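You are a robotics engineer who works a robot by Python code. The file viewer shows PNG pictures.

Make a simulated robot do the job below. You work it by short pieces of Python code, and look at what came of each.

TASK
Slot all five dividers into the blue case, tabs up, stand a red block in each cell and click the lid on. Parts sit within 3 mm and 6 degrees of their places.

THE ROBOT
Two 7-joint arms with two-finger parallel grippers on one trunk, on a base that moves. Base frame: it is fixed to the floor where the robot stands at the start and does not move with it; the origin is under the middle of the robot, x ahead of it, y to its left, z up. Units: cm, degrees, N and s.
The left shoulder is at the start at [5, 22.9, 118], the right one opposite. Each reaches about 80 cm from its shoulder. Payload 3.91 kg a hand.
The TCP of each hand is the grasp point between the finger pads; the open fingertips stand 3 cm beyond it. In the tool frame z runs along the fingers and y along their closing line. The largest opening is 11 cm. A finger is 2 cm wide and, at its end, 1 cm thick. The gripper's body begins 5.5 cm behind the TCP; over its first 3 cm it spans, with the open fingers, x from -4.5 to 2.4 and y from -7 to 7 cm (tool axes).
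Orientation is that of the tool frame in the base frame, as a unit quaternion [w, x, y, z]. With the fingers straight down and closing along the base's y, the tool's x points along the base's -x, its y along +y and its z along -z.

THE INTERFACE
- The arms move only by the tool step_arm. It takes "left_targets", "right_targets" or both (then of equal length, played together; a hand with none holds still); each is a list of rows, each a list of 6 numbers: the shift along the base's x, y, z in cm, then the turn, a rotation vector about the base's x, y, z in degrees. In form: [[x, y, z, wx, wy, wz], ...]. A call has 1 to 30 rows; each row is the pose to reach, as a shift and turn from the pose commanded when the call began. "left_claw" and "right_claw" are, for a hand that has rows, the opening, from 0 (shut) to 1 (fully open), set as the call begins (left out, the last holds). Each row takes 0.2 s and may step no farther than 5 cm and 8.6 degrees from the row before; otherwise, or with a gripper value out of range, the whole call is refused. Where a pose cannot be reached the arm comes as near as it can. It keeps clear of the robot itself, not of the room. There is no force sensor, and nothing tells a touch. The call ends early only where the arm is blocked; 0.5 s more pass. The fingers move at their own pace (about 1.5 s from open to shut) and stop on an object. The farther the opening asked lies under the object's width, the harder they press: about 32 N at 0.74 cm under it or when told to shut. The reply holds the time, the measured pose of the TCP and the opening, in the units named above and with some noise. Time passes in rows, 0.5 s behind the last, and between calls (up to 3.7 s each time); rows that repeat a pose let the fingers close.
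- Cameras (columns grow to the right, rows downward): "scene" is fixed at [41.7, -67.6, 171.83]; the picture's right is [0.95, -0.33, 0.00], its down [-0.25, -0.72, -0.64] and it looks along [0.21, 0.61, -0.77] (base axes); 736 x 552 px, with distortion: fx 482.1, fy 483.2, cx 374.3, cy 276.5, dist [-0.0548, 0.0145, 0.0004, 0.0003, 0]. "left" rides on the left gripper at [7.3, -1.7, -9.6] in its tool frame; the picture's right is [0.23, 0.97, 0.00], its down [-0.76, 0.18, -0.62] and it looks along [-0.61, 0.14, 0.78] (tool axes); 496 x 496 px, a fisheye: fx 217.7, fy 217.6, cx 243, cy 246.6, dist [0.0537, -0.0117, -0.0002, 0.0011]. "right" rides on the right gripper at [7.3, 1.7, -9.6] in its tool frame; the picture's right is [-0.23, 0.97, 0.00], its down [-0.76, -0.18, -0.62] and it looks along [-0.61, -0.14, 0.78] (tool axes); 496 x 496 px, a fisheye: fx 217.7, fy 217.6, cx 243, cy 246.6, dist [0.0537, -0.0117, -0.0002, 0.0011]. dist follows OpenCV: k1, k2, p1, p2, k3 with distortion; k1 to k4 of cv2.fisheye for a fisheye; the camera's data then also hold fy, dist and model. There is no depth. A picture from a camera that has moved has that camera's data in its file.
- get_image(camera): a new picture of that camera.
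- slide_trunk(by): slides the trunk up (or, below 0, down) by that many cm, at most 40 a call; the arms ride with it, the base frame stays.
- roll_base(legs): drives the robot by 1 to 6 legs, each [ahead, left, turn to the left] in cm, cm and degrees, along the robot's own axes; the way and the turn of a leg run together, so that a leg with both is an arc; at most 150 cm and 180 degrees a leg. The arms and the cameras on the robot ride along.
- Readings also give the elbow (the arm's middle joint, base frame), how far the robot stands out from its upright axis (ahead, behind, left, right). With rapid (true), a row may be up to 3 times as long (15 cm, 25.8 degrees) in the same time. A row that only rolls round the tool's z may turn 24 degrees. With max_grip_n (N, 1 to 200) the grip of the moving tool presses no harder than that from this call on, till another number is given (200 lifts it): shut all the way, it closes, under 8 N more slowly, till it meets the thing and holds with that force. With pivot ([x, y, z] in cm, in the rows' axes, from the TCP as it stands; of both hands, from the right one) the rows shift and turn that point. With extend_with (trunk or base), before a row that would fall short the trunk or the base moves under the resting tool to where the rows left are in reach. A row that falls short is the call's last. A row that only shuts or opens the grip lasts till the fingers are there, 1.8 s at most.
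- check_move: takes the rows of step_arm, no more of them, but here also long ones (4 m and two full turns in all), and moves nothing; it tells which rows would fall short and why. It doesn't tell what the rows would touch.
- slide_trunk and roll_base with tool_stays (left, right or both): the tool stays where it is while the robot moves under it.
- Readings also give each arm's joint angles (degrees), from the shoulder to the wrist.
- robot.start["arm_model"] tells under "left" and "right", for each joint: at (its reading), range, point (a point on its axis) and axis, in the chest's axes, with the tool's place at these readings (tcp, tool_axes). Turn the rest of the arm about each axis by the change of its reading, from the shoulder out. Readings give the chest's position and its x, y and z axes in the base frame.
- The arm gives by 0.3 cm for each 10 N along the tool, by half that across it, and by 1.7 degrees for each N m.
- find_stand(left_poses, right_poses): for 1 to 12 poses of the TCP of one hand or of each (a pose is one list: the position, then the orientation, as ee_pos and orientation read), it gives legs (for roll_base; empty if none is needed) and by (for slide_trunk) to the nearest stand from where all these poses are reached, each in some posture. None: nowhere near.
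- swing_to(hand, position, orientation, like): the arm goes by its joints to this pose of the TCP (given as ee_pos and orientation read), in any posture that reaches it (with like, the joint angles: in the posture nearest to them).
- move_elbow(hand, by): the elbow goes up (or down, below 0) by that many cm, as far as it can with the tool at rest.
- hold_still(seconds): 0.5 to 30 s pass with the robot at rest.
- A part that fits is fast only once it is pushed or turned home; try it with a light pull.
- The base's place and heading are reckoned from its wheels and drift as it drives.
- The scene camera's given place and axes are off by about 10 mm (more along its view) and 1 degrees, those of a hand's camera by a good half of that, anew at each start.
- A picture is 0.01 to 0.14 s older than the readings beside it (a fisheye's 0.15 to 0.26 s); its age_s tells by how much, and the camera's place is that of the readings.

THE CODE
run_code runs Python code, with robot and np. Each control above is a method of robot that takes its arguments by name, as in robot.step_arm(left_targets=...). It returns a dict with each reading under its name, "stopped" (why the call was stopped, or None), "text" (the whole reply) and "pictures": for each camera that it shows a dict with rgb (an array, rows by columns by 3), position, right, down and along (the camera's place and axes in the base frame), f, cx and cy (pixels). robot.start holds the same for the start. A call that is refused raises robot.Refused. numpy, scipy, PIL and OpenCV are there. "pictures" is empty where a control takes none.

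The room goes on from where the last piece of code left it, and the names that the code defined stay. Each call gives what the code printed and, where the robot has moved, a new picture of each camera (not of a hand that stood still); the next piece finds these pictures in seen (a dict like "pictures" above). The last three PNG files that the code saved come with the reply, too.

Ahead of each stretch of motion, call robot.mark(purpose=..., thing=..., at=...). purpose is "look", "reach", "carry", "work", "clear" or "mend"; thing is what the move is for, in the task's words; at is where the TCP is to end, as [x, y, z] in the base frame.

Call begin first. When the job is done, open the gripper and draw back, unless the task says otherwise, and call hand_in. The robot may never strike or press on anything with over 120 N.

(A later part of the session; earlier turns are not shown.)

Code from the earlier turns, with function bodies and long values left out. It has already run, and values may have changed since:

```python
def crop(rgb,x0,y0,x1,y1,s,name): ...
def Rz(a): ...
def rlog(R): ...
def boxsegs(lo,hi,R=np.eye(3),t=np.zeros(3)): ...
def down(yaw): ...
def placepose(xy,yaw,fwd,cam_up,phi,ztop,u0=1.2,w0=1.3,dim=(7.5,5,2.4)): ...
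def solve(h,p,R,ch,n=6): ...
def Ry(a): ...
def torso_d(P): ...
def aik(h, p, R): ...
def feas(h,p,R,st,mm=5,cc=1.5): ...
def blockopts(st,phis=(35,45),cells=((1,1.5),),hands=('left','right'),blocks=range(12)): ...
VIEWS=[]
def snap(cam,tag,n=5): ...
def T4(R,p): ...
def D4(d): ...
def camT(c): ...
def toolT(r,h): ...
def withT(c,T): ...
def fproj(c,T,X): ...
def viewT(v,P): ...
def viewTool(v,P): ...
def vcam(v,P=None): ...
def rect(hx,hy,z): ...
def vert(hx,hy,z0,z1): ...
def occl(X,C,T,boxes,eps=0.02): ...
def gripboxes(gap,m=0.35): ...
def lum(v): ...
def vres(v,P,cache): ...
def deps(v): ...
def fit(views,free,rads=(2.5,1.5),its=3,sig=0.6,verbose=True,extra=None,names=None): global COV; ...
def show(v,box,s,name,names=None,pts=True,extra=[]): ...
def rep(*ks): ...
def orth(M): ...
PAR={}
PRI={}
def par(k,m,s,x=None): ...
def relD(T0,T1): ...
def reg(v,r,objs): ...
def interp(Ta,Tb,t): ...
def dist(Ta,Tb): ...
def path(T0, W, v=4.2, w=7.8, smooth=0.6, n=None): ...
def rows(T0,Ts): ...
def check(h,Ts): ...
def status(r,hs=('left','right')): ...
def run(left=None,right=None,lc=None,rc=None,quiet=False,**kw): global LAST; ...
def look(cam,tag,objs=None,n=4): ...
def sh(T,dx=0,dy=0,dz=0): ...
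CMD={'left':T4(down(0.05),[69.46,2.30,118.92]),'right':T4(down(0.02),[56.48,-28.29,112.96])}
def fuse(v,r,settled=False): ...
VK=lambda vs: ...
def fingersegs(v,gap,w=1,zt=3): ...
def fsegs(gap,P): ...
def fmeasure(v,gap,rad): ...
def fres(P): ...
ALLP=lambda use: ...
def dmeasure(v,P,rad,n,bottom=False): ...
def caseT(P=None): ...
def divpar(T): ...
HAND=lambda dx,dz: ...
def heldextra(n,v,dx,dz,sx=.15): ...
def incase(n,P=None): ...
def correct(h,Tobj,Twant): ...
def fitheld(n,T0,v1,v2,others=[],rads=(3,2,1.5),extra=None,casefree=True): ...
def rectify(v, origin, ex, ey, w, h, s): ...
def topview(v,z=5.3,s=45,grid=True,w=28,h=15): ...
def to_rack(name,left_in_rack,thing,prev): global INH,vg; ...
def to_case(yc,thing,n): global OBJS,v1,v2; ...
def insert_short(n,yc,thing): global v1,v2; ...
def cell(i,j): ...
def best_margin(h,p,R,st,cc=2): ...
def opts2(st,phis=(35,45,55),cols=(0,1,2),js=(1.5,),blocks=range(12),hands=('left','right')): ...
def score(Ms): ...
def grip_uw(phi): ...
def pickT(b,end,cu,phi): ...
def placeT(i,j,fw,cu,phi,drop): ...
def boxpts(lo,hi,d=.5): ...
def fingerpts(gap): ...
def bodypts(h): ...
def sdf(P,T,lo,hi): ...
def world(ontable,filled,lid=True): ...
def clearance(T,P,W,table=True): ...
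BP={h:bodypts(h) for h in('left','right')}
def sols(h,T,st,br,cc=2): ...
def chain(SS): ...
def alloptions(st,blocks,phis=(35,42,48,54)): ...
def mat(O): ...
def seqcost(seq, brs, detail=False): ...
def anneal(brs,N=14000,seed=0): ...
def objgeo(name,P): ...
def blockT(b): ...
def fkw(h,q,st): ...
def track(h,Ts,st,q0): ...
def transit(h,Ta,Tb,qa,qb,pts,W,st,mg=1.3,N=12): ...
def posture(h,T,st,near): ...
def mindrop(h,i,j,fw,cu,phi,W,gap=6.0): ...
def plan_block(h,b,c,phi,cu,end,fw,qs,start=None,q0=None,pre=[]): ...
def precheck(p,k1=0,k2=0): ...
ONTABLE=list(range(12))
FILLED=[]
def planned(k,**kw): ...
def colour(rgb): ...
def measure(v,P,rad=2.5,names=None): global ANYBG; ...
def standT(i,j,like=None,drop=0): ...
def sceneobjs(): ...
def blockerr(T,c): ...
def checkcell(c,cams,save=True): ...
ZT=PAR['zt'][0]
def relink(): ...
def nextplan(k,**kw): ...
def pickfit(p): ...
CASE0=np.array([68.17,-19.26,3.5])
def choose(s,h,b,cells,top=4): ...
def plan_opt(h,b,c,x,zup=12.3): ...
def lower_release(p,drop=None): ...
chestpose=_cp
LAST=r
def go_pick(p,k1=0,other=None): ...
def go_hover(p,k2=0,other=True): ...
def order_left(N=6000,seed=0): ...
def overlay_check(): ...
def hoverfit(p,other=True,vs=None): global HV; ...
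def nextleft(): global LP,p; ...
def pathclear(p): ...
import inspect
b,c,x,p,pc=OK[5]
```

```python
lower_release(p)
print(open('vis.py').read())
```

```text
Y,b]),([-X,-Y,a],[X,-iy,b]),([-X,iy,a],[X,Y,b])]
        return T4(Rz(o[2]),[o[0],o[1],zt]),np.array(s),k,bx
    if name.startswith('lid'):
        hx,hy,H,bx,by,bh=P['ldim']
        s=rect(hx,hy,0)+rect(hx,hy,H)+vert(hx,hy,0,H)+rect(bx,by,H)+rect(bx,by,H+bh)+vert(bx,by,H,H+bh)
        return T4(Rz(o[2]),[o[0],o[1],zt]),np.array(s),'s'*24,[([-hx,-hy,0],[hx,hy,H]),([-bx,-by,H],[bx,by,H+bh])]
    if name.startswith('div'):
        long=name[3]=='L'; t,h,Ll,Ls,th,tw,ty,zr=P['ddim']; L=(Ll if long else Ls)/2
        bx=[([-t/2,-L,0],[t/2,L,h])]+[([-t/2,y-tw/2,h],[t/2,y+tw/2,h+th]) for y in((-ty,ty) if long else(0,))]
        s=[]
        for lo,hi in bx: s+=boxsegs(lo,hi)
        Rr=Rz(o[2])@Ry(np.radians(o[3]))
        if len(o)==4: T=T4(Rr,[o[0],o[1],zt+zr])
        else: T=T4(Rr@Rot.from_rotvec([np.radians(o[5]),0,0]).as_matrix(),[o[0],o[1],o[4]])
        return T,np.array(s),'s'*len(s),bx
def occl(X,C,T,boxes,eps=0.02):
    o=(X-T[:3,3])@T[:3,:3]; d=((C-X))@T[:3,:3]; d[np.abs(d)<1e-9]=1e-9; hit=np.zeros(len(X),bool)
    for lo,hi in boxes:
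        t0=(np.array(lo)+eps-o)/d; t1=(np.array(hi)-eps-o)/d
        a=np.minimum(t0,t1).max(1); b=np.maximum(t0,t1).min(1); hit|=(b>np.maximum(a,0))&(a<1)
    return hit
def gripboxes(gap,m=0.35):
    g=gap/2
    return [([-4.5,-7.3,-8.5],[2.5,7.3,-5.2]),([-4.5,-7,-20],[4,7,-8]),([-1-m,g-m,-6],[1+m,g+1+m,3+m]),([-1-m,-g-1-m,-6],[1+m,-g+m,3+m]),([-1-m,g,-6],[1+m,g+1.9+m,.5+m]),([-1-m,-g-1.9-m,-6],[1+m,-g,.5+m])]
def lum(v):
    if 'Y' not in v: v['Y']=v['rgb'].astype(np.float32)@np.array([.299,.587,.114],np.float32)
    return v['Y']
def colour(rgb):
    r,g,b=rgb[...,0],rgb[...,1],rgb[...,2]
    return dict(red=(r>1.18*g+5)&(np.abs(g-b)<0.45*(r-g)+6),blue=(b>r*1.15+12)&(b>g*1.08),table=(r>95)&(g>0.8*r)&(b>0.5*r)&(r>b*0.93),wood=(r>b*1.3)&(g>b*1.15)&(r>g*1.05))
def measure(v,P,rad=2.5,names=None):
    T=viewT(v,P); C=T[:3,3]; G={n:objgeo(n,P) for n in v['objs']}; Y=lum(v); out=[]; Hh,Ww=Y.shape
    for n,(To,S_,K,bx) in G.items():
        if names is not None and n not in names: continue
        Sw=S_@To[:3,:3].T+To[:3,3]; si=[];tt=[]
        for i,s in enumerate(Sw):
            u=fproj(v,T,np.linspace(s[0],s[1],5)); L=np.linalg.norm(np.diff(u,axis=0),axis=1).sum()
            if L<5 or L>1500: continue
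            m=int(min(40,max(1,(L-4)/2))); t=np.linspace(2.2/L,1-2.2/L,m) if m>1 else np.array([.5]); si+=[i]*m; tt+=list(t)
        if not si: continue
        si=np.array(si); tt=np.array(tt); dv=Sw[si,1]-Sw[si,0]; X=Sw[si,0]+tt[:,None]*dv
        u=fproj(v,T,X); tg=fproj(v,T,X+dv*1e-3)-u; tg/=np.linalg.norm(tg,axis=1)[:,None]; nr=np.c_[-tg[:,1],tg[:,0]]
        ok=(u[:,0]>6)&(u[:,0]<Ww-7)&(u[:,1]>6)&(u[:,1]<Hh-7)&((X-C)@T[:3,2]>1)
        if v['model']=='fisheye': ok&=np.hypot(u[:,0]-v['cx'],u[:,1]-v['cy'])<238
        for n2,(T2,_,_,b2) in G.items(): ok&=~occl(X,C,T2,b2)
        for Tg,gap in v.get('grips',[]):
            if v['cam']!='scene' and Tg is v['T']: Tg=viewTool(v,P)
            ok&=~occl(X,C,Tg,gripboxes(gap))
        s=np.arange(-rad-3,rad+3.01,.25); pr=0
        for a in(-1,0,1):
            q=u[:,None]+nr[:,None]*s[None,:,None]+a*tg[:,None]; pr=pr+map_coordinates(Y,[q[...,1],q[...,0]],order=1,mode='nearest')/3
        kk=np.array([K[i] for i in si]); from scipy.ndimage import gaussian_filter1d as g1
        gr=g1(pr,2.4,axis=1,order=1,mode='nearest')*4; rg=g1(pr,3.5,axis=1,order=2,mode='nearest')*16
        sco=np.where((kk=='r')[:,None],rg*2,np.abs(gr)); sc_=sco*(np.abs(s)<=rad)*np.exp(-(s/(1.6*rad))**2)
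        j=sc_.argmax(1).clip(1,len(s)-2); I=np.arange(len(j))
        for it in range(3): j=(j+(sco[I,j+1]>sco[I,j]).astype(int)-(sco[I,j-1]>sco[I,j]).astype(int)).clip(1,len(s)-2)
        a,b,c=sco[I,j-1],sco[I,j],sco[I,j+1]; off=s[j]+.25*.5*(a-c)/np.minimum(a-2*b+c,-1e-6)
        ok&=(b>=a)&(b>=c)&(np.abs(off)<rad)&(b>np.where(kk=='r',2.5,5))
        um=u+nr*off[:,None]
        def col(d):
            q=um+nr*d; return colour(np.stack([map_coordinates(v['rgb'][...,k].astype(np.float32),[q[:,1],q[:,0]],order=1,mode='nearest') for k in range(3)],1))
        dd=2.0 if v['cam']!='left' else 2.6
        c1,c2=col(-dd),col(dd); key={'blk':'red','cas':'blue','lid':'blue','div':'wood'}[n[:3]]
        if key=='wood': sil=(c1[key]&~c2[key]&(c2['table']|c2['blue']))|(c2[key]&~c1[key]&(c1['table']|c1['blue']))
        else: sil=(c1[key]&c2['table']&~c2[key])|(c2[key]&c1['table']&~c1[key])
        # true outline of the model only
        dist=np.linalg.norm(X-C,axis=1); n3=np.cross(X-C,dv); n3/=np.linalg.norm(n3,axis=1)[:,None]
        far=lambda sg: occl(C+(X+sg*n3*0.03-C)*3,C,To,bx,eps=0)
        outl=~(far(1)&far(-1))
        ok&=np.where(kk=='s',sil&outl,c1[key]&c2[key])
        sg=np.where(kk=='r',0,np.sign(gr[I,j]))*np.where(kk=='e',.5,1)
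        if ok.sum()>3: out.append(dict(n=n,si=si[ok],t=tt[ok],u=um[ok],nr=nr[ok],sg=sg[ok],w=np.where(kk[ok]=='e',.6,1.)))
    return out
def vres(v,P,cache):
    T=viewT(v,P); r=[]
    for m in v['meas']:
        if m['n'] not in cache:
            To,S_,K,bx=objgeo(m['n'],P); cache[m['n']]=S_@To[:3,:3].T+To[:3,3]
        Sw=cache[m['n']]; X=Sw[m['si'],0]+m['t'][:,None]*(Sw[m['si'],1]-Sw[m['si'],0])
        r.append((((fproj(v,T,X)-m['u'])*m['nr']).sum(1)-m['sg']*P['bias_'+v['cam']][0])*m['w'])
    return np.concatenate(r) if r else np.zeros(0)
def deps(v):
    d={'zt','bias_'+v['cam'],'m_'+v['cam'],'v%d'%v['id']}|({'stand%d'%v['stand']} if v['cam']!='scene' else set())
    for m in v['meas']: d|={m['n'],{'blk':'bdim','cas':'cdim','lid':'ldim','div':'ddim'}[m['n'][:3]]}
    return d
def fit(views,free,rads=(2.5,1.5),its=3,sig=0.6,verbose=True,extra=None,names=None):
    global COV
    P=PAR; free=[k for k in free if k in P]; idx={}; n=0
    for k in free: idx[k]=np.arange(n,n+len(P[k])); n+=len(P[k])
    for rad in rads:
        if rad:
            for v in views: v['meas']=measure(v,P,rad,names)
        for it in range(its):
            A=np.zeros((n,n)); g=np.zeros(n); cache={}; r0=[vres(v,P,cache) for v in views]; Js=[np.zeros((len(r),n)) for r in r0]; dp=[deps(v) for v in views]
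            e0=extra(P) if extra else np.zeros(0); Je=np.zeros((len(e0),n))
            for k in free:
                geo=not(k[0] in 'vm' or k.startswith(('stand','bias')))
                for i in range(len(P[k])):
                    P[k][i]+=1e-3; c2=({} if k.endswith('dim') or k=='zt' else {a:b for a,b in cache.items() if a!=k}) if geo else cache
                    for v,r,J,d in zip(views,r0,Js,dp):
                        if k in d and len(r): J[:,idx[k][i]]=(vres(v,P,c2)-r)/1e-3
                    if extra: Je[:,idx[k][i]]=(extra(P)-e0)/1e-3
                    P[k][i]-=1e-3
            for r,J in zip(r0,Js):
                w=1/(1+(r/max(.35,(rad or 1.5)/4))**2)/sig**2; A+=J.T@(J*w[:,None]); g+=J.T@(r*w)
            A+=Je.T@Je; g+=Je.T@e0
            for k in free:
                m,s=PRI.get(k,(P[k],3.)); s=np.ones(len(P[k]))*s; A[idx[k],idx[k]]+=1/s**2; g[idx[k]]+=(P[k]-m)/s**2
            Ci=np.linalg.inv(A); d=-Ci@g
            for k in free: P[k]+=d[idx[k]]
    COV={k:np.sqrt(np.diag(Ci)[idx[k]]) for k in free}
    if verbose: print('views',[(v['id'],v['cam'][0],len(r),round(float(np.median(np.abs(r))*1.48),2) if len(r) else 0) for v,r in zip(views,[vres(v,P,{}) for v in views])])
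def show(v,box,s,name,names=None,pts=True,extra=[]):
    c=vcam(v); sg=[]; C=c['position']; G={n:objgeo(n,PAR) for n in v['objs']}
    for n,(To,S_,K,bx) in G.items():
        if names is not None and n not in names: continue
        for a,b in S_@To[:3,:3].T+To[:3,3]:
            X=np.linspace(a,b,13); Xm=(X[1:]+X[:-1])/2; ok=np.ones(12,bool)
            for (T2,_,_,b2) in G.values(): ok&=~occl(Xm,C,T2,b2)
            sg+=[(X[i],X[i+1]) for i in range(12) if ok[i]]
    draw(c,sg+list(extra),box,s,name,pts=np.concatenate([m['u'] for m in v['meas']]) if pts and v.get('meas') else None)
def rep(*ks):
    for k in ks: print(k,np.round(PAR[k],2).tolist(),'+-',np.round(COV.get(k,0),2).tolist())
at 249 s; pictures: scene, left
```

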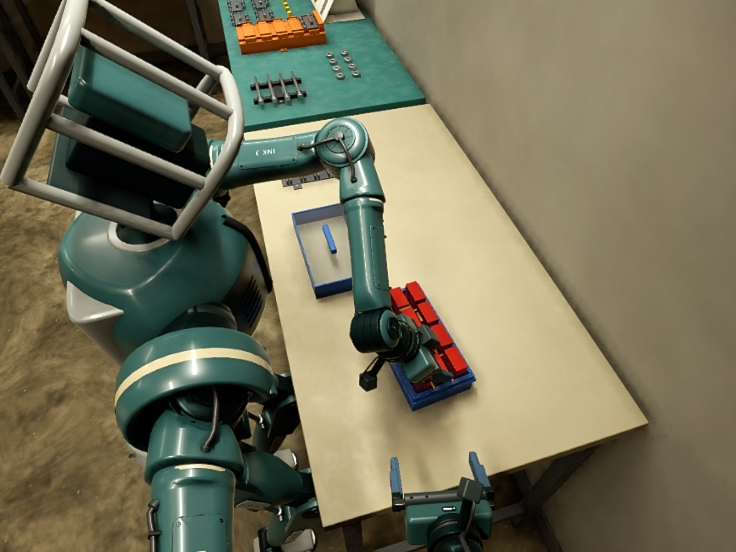

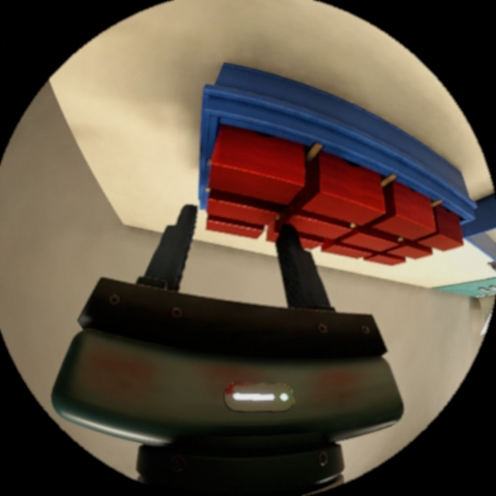

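```python
VD={v['id']:v for v in VIEWS}
show(VD[89],(295,180,435,315),7,'a.png',pts=False)
show(VD[95],(320,190,450,315),7,'b.png',pts=False)
vsn=look('scene','lid',sceneobjs())
show(vsn,(280,195,385,305),8,'c.png',pts=False)
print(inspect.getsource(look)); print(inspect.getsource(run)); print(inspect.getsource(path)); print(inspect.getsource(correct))
```

```text
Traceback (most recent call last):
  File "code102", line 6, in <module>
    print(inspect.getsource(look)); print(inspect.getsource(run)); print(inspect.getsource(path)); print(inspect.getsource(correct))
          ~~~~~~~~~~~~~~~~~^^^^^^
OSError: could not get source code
at 249 s; pictures: a.png, b.png, c.png
```

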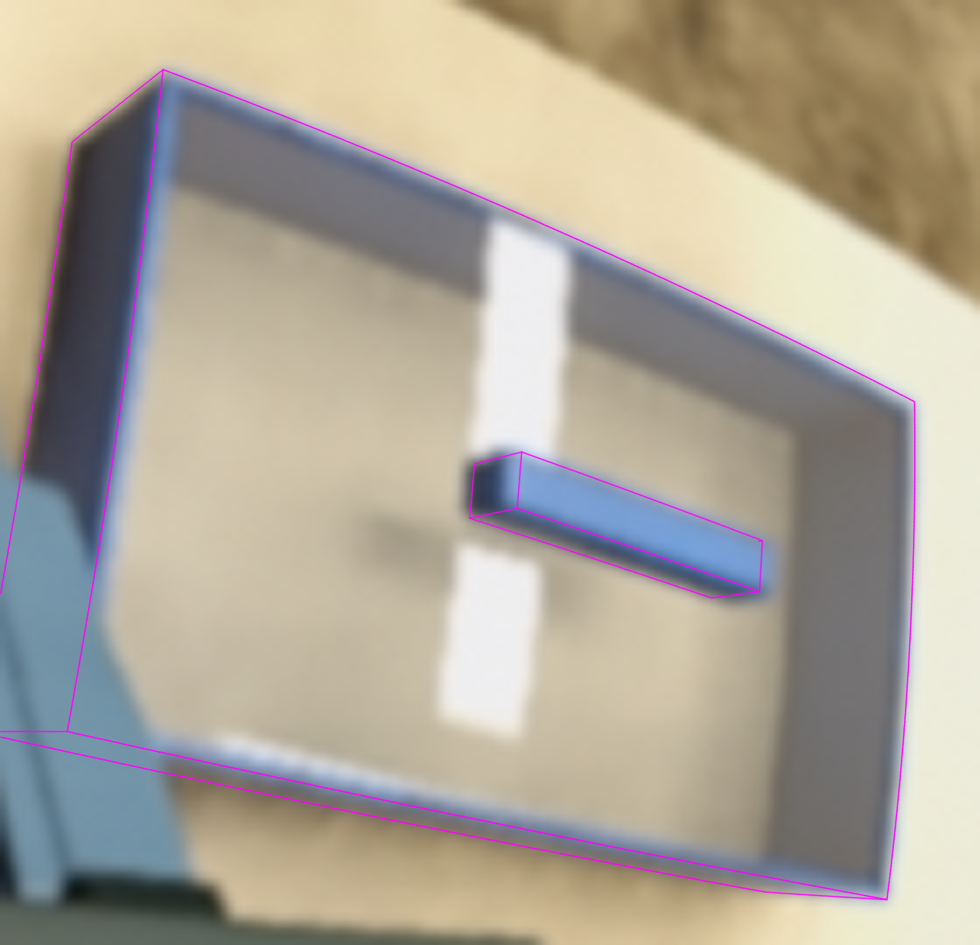

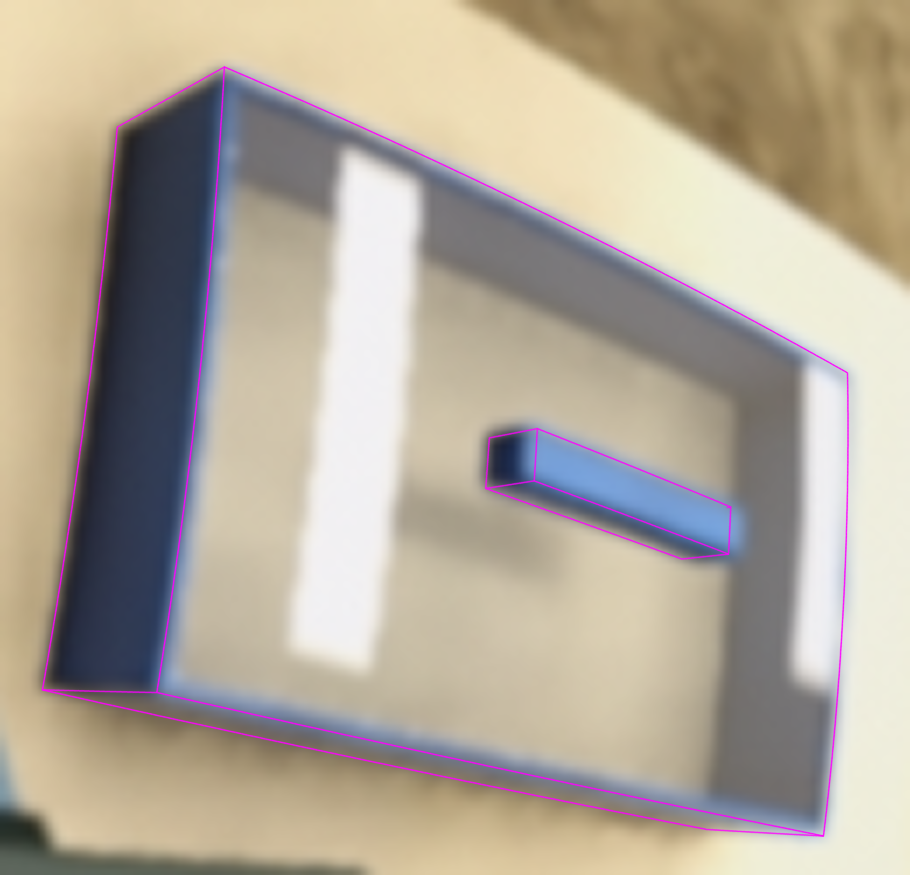

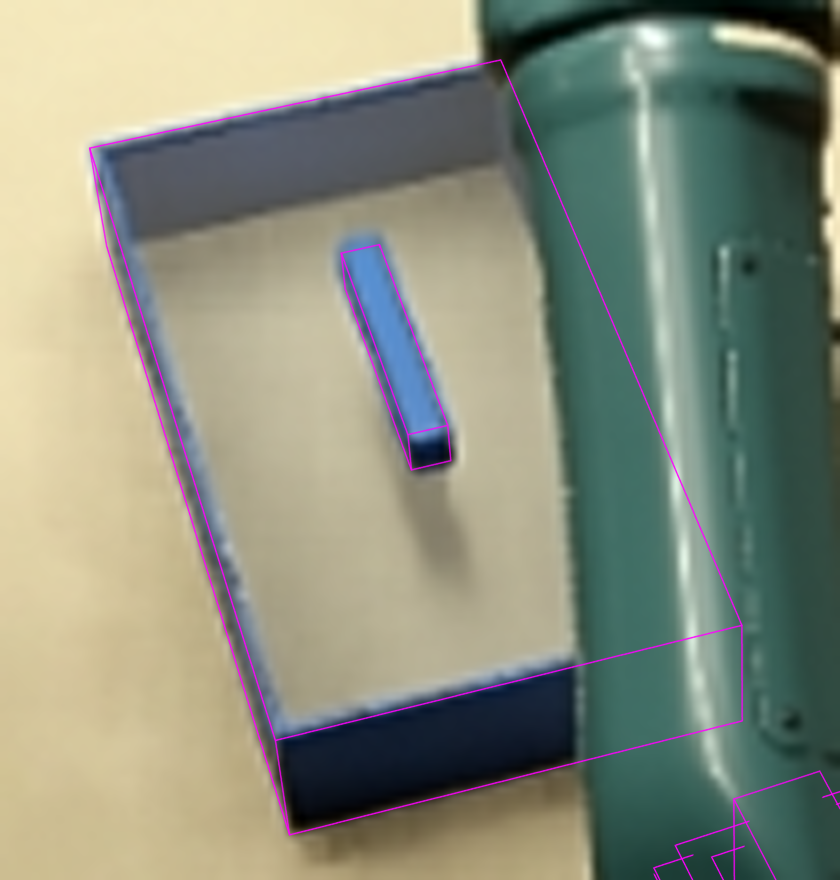

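```python
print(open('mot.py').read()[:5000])
st=chestpose(); q0=np.array(LAST['left_joint angles']); print(q0, ZT, PAR['zt'])
for s in (90,-90):
    Tp=T4(down(PAR['lid'][2]+s),[PAR['lid'][0],PAR['lid'][1],ZT+7.5]); Tc=T4(down(3.5+s),[CASE0[0],CASE0[1],ZT+11.5])
    for T in (Tp,Tc):
        sol=best_margin('left',T[:3,3],T[:3,:3],st,1.0)
        k=np.argmax(sol[1]); print(s,T[:3,3].round(1),'best margin',sol[1][k].round(0),sol[0][k].round(0),'near',posture('left',T,st,q0).round(0))
vl=look('left','rim',sceneobjs())
crop(vl,(185,55,330,170),8,'a.png') if False else None
from PIL import Image
Image.fromarray(vl['rgb'][55:170,185:330]).resize((145*8,115*8),Image.BICUBIC).save('a.png')
vr=look('right','rim',sceneobjs())
Image.fromarray(vr['rgb'][100:195,215:335]).resize((120*10,95*10),Image.BICUBIC).save('b.png')
```

```text
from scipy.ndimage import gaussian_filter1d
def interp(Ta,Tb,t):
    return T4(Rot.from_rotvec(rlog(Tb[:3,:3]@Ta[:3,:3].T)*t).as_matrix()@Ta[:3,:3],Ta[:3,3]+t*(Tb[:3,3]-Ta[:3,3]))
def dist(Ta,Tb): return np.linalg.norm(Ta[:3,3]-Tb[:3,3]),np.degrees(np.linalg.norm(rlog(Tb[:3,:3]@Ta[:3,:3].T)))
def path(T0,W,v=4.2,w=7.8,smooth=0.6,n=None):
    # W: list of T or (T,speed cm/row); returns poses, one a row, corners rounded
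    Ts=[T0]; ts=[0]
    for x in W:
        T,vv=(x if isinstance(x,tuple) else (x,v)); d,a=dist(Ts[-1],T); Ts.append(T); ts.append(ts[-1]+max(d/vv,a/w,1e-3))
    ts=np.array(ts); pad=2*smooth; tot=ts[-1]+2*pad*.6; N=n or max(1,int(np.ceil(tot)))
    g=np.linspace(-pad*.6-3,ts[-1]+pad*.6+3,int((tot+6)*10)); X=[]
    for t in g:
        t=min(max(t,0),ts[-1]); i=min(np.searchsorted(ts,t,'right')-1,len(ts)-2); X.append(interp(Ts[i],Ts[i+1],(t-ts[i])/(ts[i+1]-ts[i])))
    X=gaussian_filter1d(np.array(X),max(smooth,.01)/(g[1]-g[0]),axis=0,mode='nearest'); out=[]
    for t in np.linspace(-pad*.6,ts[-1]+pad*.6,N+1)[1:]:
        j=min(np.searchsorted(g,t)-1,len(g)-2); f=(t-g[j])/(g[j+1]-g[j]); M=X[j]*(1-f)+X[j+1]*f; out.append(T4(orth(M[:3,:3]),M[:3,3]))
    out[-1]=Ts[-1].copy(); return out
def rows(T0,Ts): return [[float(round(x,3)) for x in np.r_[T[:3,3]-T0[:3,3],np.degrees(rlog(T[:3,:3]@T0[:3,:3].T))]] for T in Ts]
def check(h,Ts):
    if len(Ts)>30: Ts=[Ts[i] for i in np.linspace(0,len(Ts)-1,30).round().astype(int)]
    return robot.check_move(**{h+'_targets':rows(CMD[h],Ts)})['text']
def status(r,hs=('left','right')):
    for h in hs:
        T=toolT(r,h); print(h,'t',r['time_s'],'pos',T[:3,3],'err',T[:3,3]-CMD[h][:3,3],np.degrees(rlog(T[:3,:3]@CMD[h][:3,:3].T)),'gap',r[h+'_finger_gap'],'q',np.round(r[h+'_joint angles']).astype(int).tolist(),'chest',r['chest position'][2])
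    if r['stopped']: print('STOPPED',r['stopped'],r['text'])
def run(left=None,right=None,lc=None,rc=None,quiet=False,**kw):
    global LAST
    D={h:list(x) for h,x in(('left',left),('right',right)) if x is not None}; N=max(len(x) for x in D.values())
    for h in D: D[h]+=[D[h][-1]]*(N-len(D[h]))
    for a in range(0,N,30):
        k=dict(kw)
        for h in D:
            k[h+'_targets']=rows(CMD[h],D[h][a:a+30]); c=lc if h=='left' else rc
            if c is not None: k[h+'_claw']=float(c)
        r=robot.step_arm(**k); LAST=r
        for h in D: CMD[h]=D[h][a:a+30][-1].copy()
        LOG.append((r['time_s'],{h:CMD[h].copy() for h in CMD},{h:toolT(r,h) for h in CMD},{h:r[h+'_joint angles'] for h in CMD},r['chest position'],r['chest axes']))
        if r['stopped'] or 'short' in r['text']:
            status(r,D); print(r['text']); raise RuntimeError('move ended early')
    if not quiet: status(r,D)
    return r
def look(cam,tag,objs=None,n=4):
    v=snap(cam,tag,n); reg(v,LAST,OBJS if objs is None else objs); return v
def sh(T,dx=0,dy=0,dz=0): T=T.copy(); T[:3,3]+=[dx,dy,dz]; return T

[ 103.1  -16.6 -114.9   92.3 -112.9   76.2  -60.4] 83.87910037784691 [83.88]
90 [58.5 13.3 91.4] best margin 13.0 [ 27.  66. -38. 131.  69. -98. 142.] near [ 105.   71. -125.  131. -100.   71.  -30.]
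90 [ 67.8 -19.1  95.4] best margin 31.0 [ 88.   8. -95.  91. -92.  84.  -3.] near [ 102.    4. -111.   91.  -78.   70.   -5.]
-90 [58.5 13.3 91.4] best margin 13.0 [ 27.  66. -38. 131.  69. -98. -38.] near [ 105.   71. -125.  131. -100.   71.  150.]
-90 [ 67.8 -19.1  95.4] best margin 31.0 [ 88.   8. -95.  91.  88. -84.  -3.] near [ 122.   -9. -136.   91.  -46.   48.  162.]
at 249 s; pictures: a.png, b.png
```

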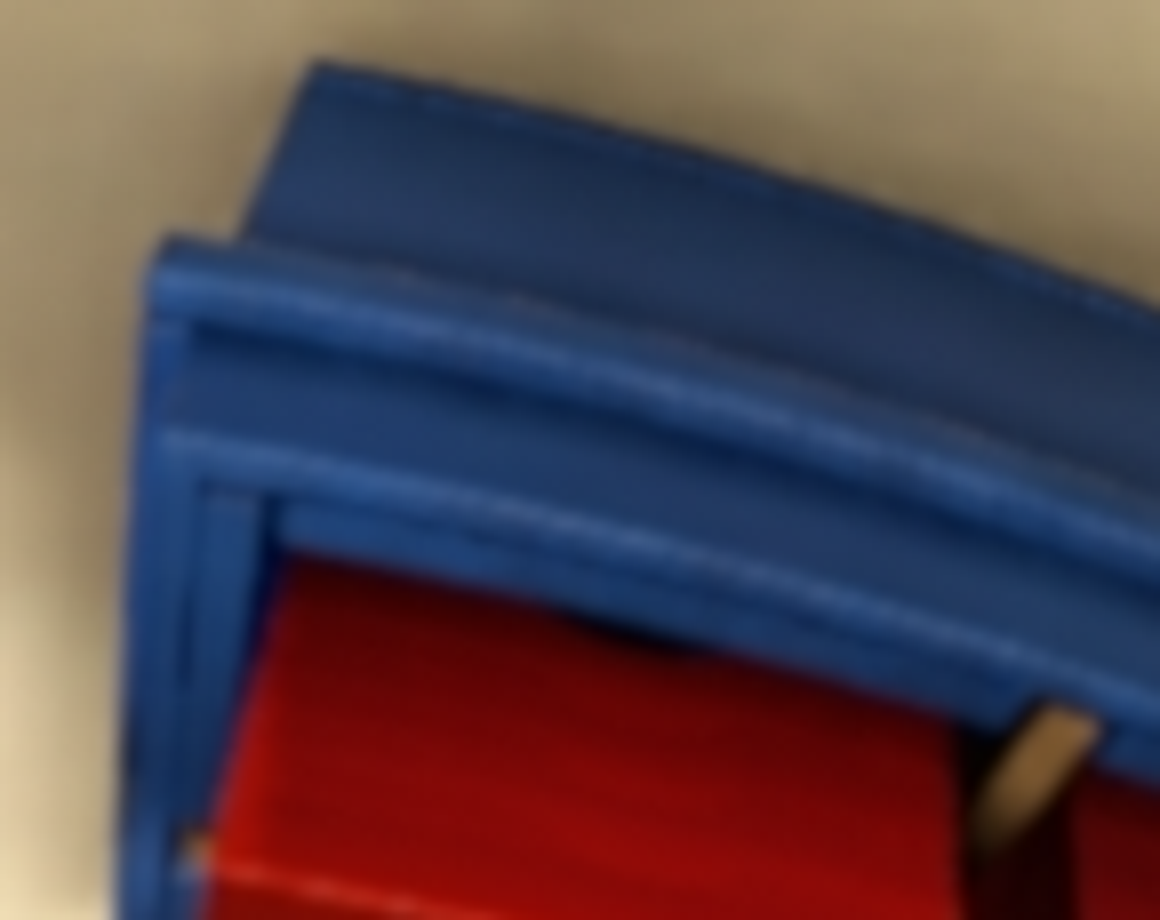

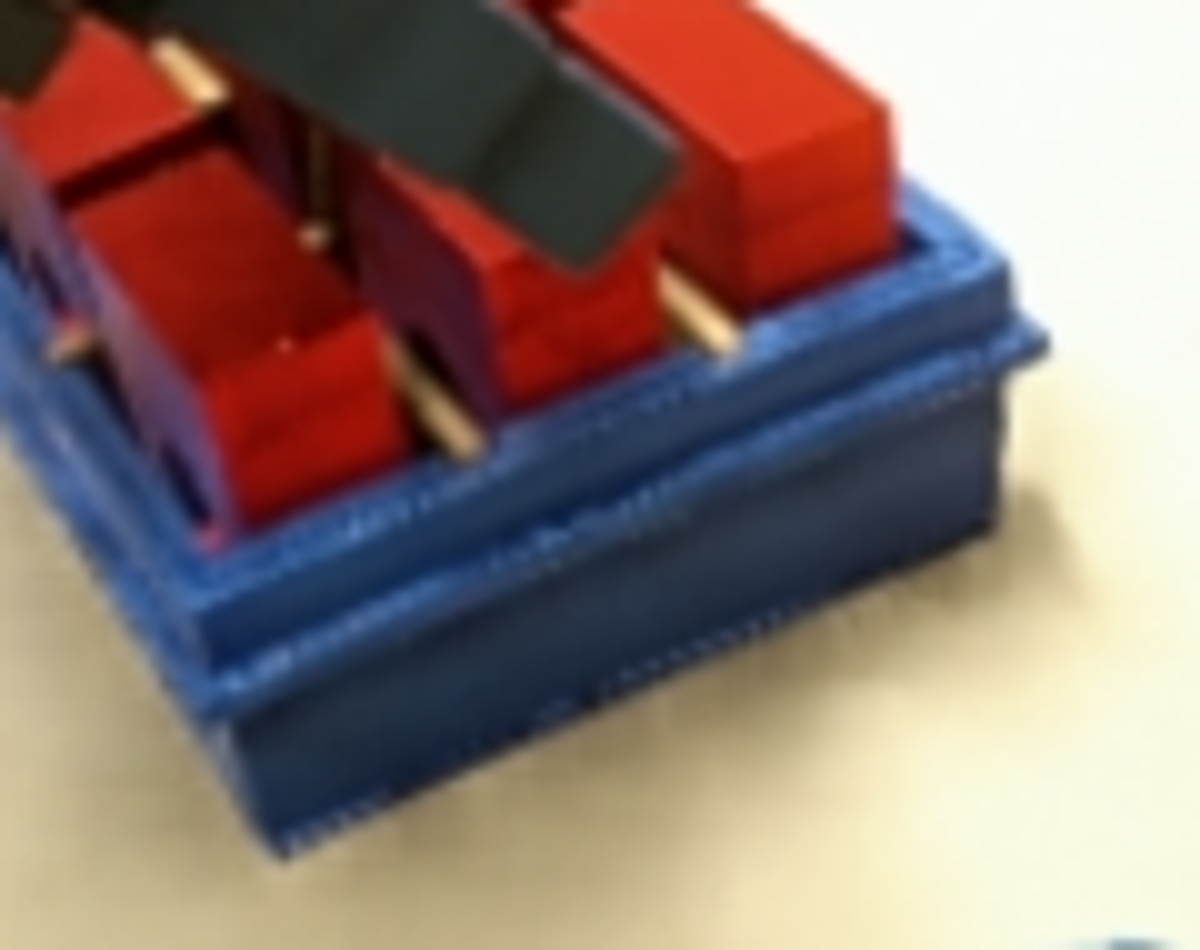

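```python
print(FILLED,ONTABLE)
Wd=world(ONTABLE,FILLED); print([w[0] if isinstance(w[0],str) else w[-1] for w in Wd])
up=sh(CMD['left']); up[2,3]=max(CMD['left'][2,3]+2.2,ZT+12.3)
Tg=T4(down(PAR['lid'][2]+90),[PAR['lid'][0],PAR['lid'][1],ZT+4.26+3+.8])
app=sh(Tg,dz=3.5)
qa=posture('left',app,st,q0)
r1=transit('left',up,app,q0,qa,np.vstack([fingerpts(5.9)[::2],fingerpts(4)[::2],BP['left'][::2]]),Wd,st,1.6)
print([(round(x[0]),)+x[1:5] for x in r1])
for x in r1:
    Th=T4(down(93.5),[CASE0[0],CASE0[1],ZT+9.2+7.46])
    print(x[1],check('left',[up]+x[5]+[Tg,sh(Tg,dz=-.6),sh(Tg,dz=4),interp(sh(Tg,dz=8),Th,.3),Th,sh(Th,dz=-6.5)]))
pp=path(CMD['left'],[(up,1.6)]+r1[0][5]+[(Tg,1.2)]); print(len(pp))
for T in pp: print(T[:3,3].round(1),T[:3,2].round(2),clearance(T,np.vstack([fingerpts(5.9),fingerpts(4),BP['left']]),Wd,False))
```

```text
[(2, 1), (2, 0), (1, 3), (2, 3), (0, 0), (0, 1), (2, 2), (1, 1), (0, 3), (0, 2), (1, 2), (1, 0)] []
['case', 'rim', 'tab', 'tab', 'tab', 'tab', 'tab', 'tab', 'tab', 'cell21', 'cell20', 'cell13', 'cell23', 'cell00', 'cell01', 'cell22', 'cell11', 'cell03', 'cell02', 'cell12', 'cell10', 'lid', 'handle', 'rack']
[(248, 'joint', 11, 93, np.float64(0.0)), (252, 'half', 11, 93, np.float64(0.0)), (264, 'slerp', 10, 92, np.float64(0.7)), (268, 'jrot', 10, 93, np.float64(0.0))]
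joint every row is in reach
half every row is in reach
slerp every row is in reach
jrot every row is in reach
19
[ 67.  -28.   95.6] [ 0.59  0.03 -0.81] (np.float64(0.8702567032490993), 'cell11')
[ 67.4 -27.3  96.7] [ 0.59  0.04 -0.81] (np.float64(1.935489565237079), 'cell11')
[ 68.7 -24.7  97.1] [ 0.57  0.07 -0.82] (np.float64(2.269874263513346), 'cell11')
[ 70.3 -21.   97. ] [ 0.55  0.12 -0.83] (np.float64(2.136980827036029), 'cell22')
[ 71.5 -17.1  96.9] [ 0.52  0.16 -0.84] (np.float64(1.9666068392041844), 'cell22')
[ 72.3 -13.   96.8] [ 0.48  0.19 -0.86] (np.float64(1.7749164375553068), 'cell23')
[72.6 -8.9 96.6] [ 0.43  0.22 -0.87] (np.float64(1.707946191617236), 'cell23')
[72.4 -4.8 96.5] [ 0.38  0.24 -0.89] (np.float64(2.7675482982593564), 'cell23')
[71.7 -0.8 96.3] [ 0.32  0.25 -0.91] (np.float64(4.933863578834994), 'cell23')
[70.4  2.8 96.2] [ 0.26  0.24 -0.93] (np.float64(5.139049948855294), 'lid')
[68.7  6.  96.1] [ 0.21  0.22 -0.95] (np.float64(4.453170574970627), 'lid')
[66.6  8.6 95.9] [ 0.15  0.19 -0.97] (np.float64(4.335693711890082), 'lid')
[64.3 10.6 95.8] [ 0.1   0.15 -0.98] (np.float64(2.96131878178644), 'handle')
[61.9 12.1 95.6] [ 0.05  0.09 -0.99] (np.float64(2.575757484957549), 'handle')
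[59.6 13.  95.4] [ 0.01  0.03 -1.  ] (np.float64(2.484273302688429), 'handle')
[58.6 13.3 94.6] [ 0.  0. -1.] (np.float64(2.1209266572749286), 'handle')
[58.5 13.3 93.4] [ 0.  0. -1.] (np.float64(1.4377858088651907), 'handle')
[58.5 13.3 92.4] [-0. -0. -1.] (np.float64(1.234948131668796), 'lid')
[58.5 13.3 91.9] [ 0.  0. -1.] (np.float64(0.7599999999999998), 'lid')
at 249 s; pictures: scene
```

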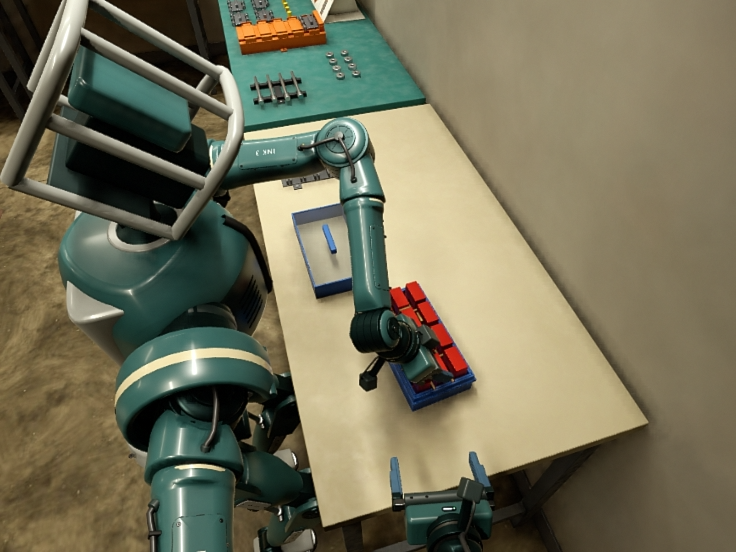

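```python
x=[x for x in r1 if x[1]=='slerp'][0]
pp=path(CMD['left'],[(up,1.6)]+x[5]+[(Tg,1.2)])
cl=[clearance(T,np.vstack([fingerpts(5.9),BP['left']]),Wd,False) for T in pp]; print([round(c[0],1) for c in cl])
assert min(c[0] for c in cl[1:-1])>1.0
robot.mark(purpose='reach',thing='lid',at=sh(Tg,dz=-.6)[:3,3].round(1).tolist())
run(left=pp)
vg=look('left','lidpick',sceneobjs())
vs=overlay_check()
show(vg,(0,0,496,330),2.5,'a.png')
```

```text
[np.float64(0.9), np.float64(1.9), np.float64(2.3), np.float64(2.2), np.float64(2.1), np.float64(2.0), np.float64(1.8), np.float64(2.5), np.float64(2.4), np.float64(4.6), np.float64(4.6), np.float64(3.3), np.float64(3.0), np.float64(3.1), np.float64(2.8), np.float64(2.2), np.float64(1.2), np.float64(0.8)]
left t 252.6 pos [58.64 13.15 92.05] err [ 0.12 -0.16  0.11] [ 0.16  0.16 -0.09] gap 5.95 q [103, 72, -121, 131, -100, 73, -31] chest 118.65
at 253 s; pictures: scene, left, c.png, a.png
```

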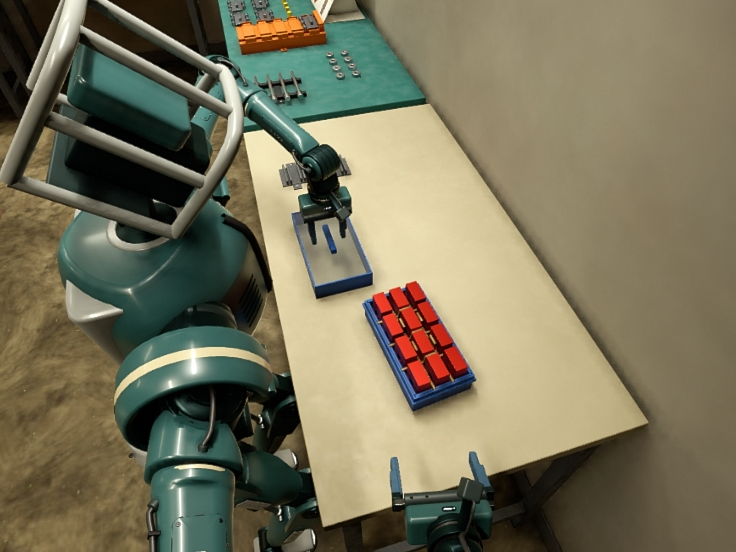

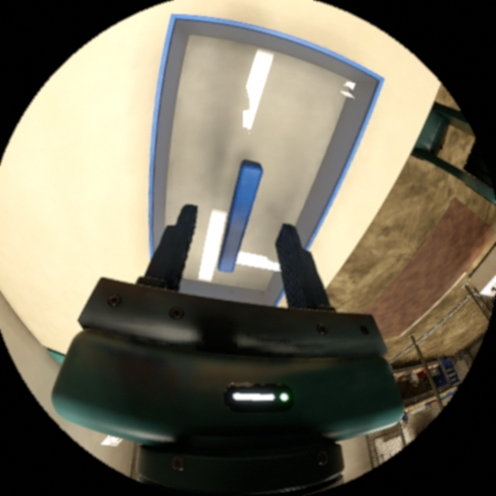

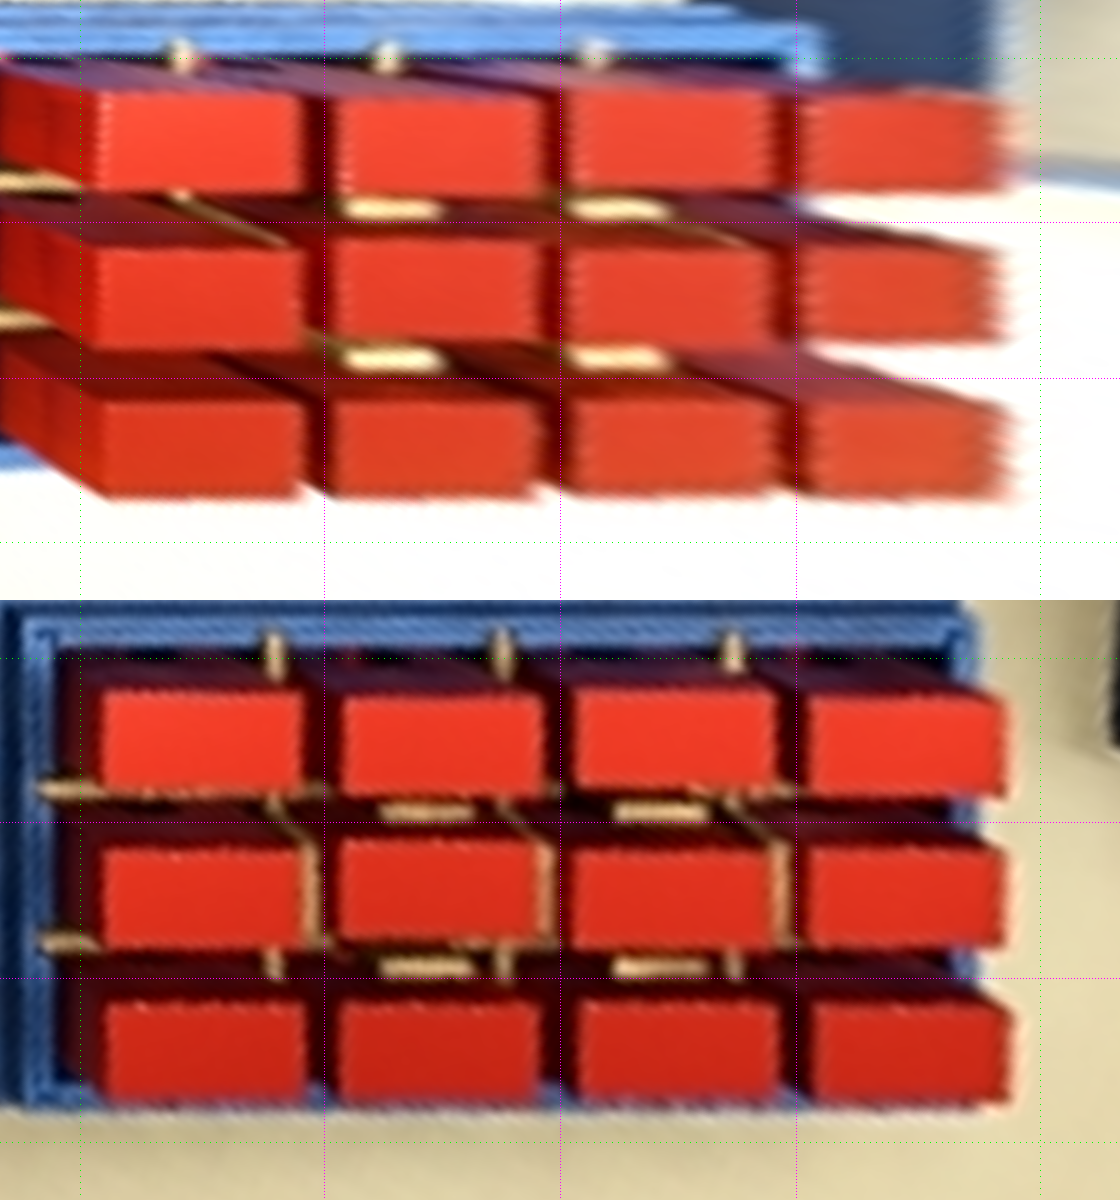

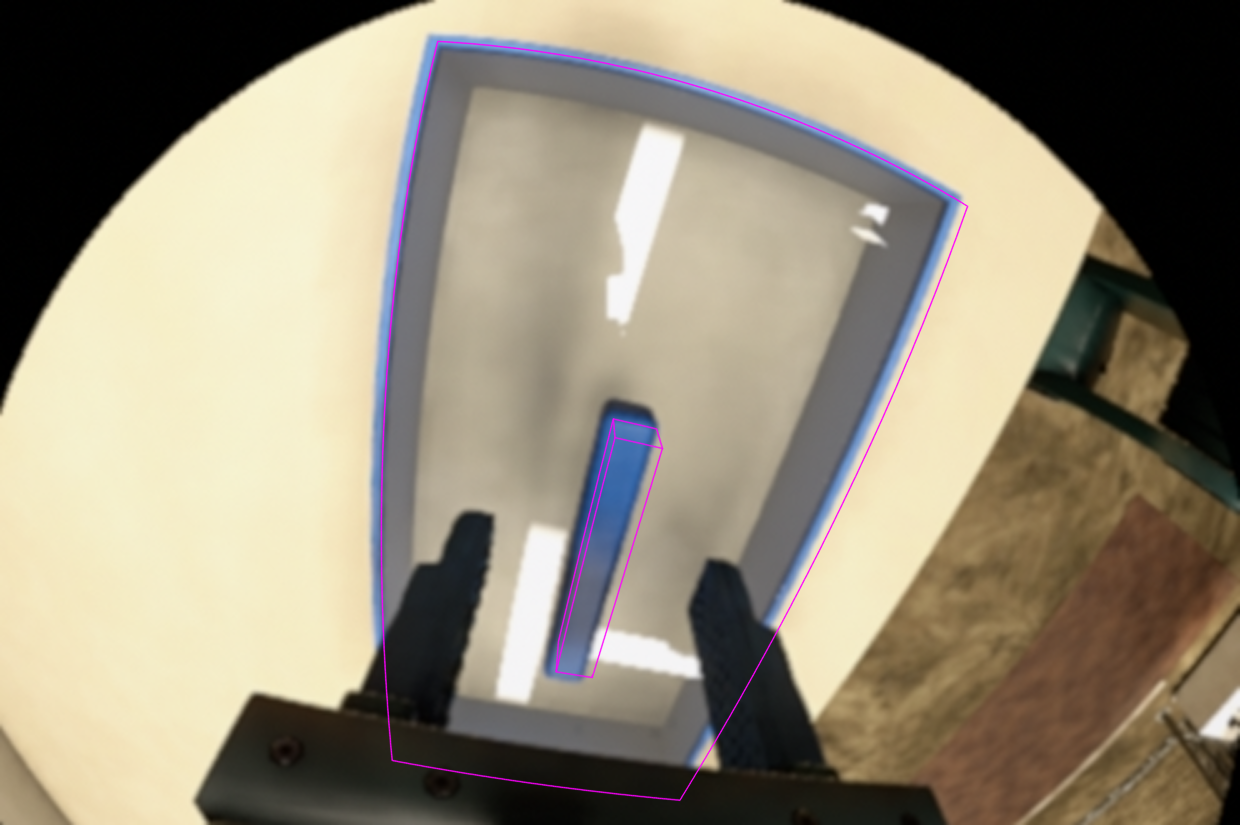

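```python
if '_objgeo1' not in globals(): _objgeo1=objgeo
LB={}
def lidT(name,P):
    if name in LB: return LB[name]@D4(P[name])
    o=P[name]; return T4(Rz(o[2]),[o[0],o[1],P['zt'][0]])
def objgeo(name,P):
    if name.startswith('lid'):
        hx,hy,H,bx,by,bh=P['ldim']
        if name.endswith('K'):
            lo,hi=[-bx,-by,H],[bx,by,H+bh]; return lidT(name[:-1],P),np.array(boxsegs(lo,hi)),'s'*12,[(lo,hi)]
        lo,hi=[-hx,-hy,0],[hx,hy,H]; return lidT(name,P),np.array(boxsegs(lo,hi)),'s'*12,[(lo,hi)]
    return _objgeo1(name,P)
def xfit(views,free,rads=(2.5,1.5),its=3,sig=0.6,extra=None,names=None,meas=None):
    # plain version of fit without caching
    global COV
    P=PAR; idx={}; n=0
    for k in free: idx[k]=np.arange(n,n+len(P[k])); n+=len(P[k])
    def res(): 
        c={}; return np.concatenate([vres(v,P,c) for v in views])
    for rad in rads:
        if rad:
            for v in views: v['meas']=(meas or measure)(v,P,rad,names)
        for it in range(its):
            r=res(); e0=extra(P) if extra else np.zeros(0); J=np.zeros((len(r),n)); Je=np.zeros((len(e0),n))
            for k in free:
                for i in range(len(P[k])):
                    P[k][i]+=1e-3; J[:,idx[k][i]]=(res()-r)/1e-3
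                    if extra: Je[:,idx[k][i]]=(extra(P)-e0)/1e-3
                    P[k][i]-=1e-3
            w=1/(1+(r/max(.35,(rad or 1.5)/4))**2)/sig**2; A=J.T@(J*w[:,None])+Je.T@Je; g=J.T@(r*w)+Je.T@e0
            for k in free:
                m,s=PRI.get(k,(P[k],3.)); s=np.ones(len(P[k]))*s; A[idx[k],idx[k]]+=1/s**2; g[idx[k]]+=(P[k]-m)/s**2
            Ci=np.linalg.inv(A); d=-Ci@g
            for k in free: P[k]+=d[idx[k]]
    COV={k:np.sqrt(np.diag(Ci)[idx[k]]) for k in free}
    print('views',[(v['id'],v['cam'][0],len(r),round(float(np.median(np.abs(r))*1.48),2) if len(r) else 0) for v,r in zip(views,[vres(v,P,{}) for v in views])])
print(PRI.get('ldim'),PRI.get('lid'),PRI.get('v%d'%vg['id']))
LD0=PAR['ldim'].copy(); PAR['ldim'][3:]=[.62,4.25,1.5]
vg['objs']=['lid','lidK']; kg='v%d'%vg['id']; PRI[kg]=(np.zeros(6),np.array([.3,.3,.25,.12,.12,.12]))
PAR[kg][:]=[.15,.3,0,0,0,0]
xfit([vg],[kg],rads=(5,3,2),its=2,names=['lid'])
print(PAR[kg]); 
PRI['ldim']=(PAR['ldim'].copy(),np.array([.001,.001,.001,.1,.3,.2]))
xfit([vg],[kg,'ldim'],rads=(4,2,1.5),its=2)
rep(kg,'ldim')
M=np.linalg.inv(lidT('lid',PAR))@viewTool(vg,PAR); print('tool in lid',M[:3,3],np.degrees(rlog(M[:3,:3]@down(90).T)))
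show(vg,(120,0,400,320),3.5,'a.png')
```

```text
(array([ 6.8 , 12.85,  4.  ,  0.6 ,  4.  ,  1.5 ]), array([0.6, 0.6, 0.6, 0.6, 0.6, 0.6])) (array([58.52, 13.31, -0.88]), array([ 5.,  5., 10.])) (array([0., 0., 0., 0., 0., 0.]), array([0.05, 0.05, 0.05, 0.04, 0.04, 0.04]))
views [(110, 'l', 80, 0.15)]
[-0.18  0.32  0.09 -0.01 -0.01 -0.14]
views [(110, 'l', 169, 0.13)]
v110 [-0.18, 0.34, 0.09, 0.08, -0.02, -0.2] +- [0.01, 0.01, 0.02, 0.09, 0.1, 0.05]
ldim [6.79, 12.75, 4.26, 0.68, 4.42, 1.53] +- [0.0, 0.0, 0.0, 0.01, 0.02, 0.05]
tool in lid [-0.18  0.05  8.11] [0.19 0.14 0.05]
at 253 s; pictures: a.png
```

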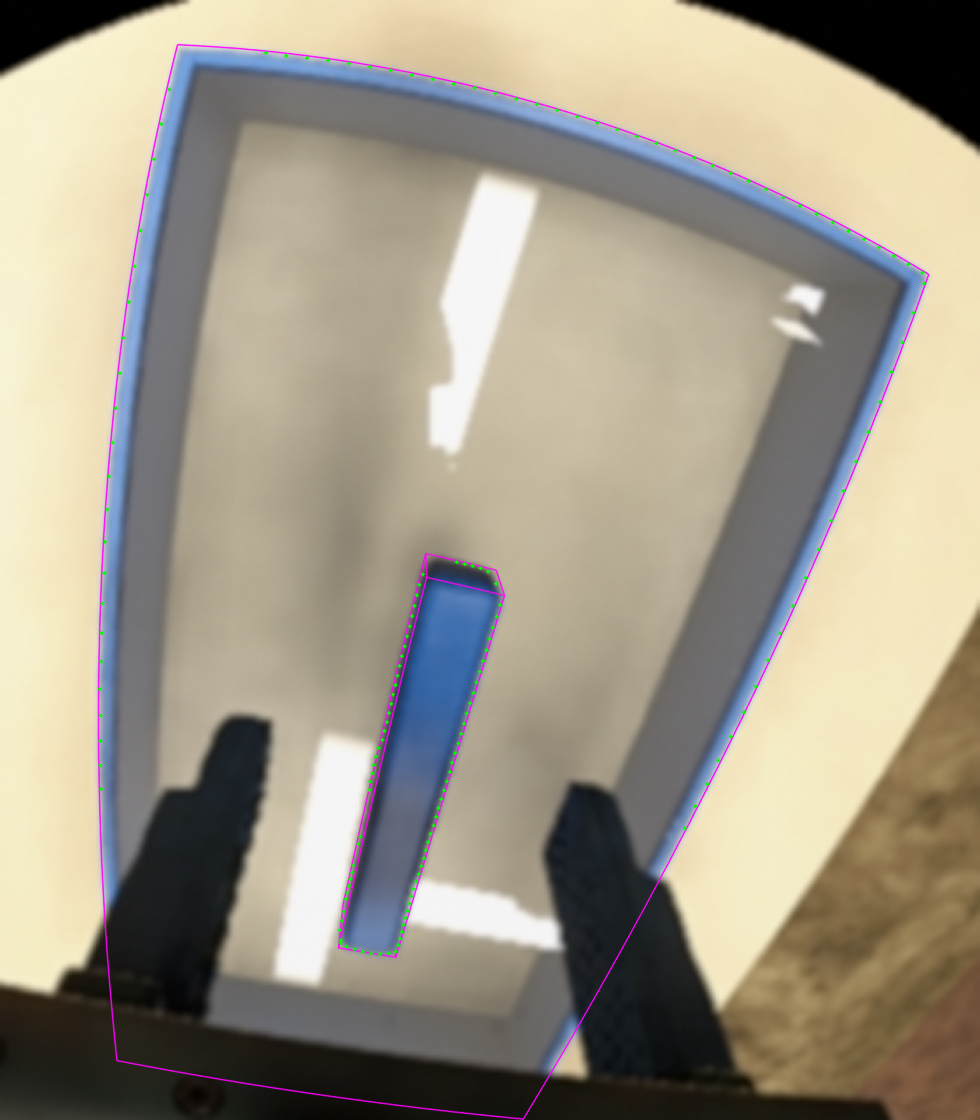

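```python
T1=sh(CMD['left'],.18,-.05,-.62)
run(left=[interp(CMD['left'],T1,.6),T1],lc=2.6/11)
r=run(left=[CMD['left']],lc=0)
vg2=look('left','lidgrip',['lid','lidK']); kg2='v%d'%vg2['id']; PRI[kg2]=(np.zeros(6),np.array([.3,.3,.25,.12,.12,.12])); PAR[kg2][:]=PAR[kg]
xfit([vg2],[kg2],rads=(3,2,1.5),its=2)
M=np.linalg.inv(lidT('lid',PAR))@viewTool(vg2,PAR); print('tool in lid',M[:3,3],np.degrees(rlog(M[:3,:3]@down(90).T)))
show(vg2,(120,0,400,320),3.5,'a.png')
```

```text
left t 253.3 pos [58.96 13.18 91.47] err [ 0.26 -0.08  0.15] [ 0.16  0.16 -0.09] gap 2.54 q [102, 71, -121, 130, -100, 72, -31] chest 118.65
left t 254.1 pos [58.96 13.18 91.47] err [ 0.26 -0.08  0.15] [ 0.16  0.16 -0.09] gap 1.35 q [102, 71, -121, 130, -100, 72, -31] chest 118.65
views [(113, 'l', 120, 0.17)]
tool in lid [-0.01 -0.01  7.25] [0.14 0.12 0.06]
at 254 s; pictures: scene, left, a.png
```

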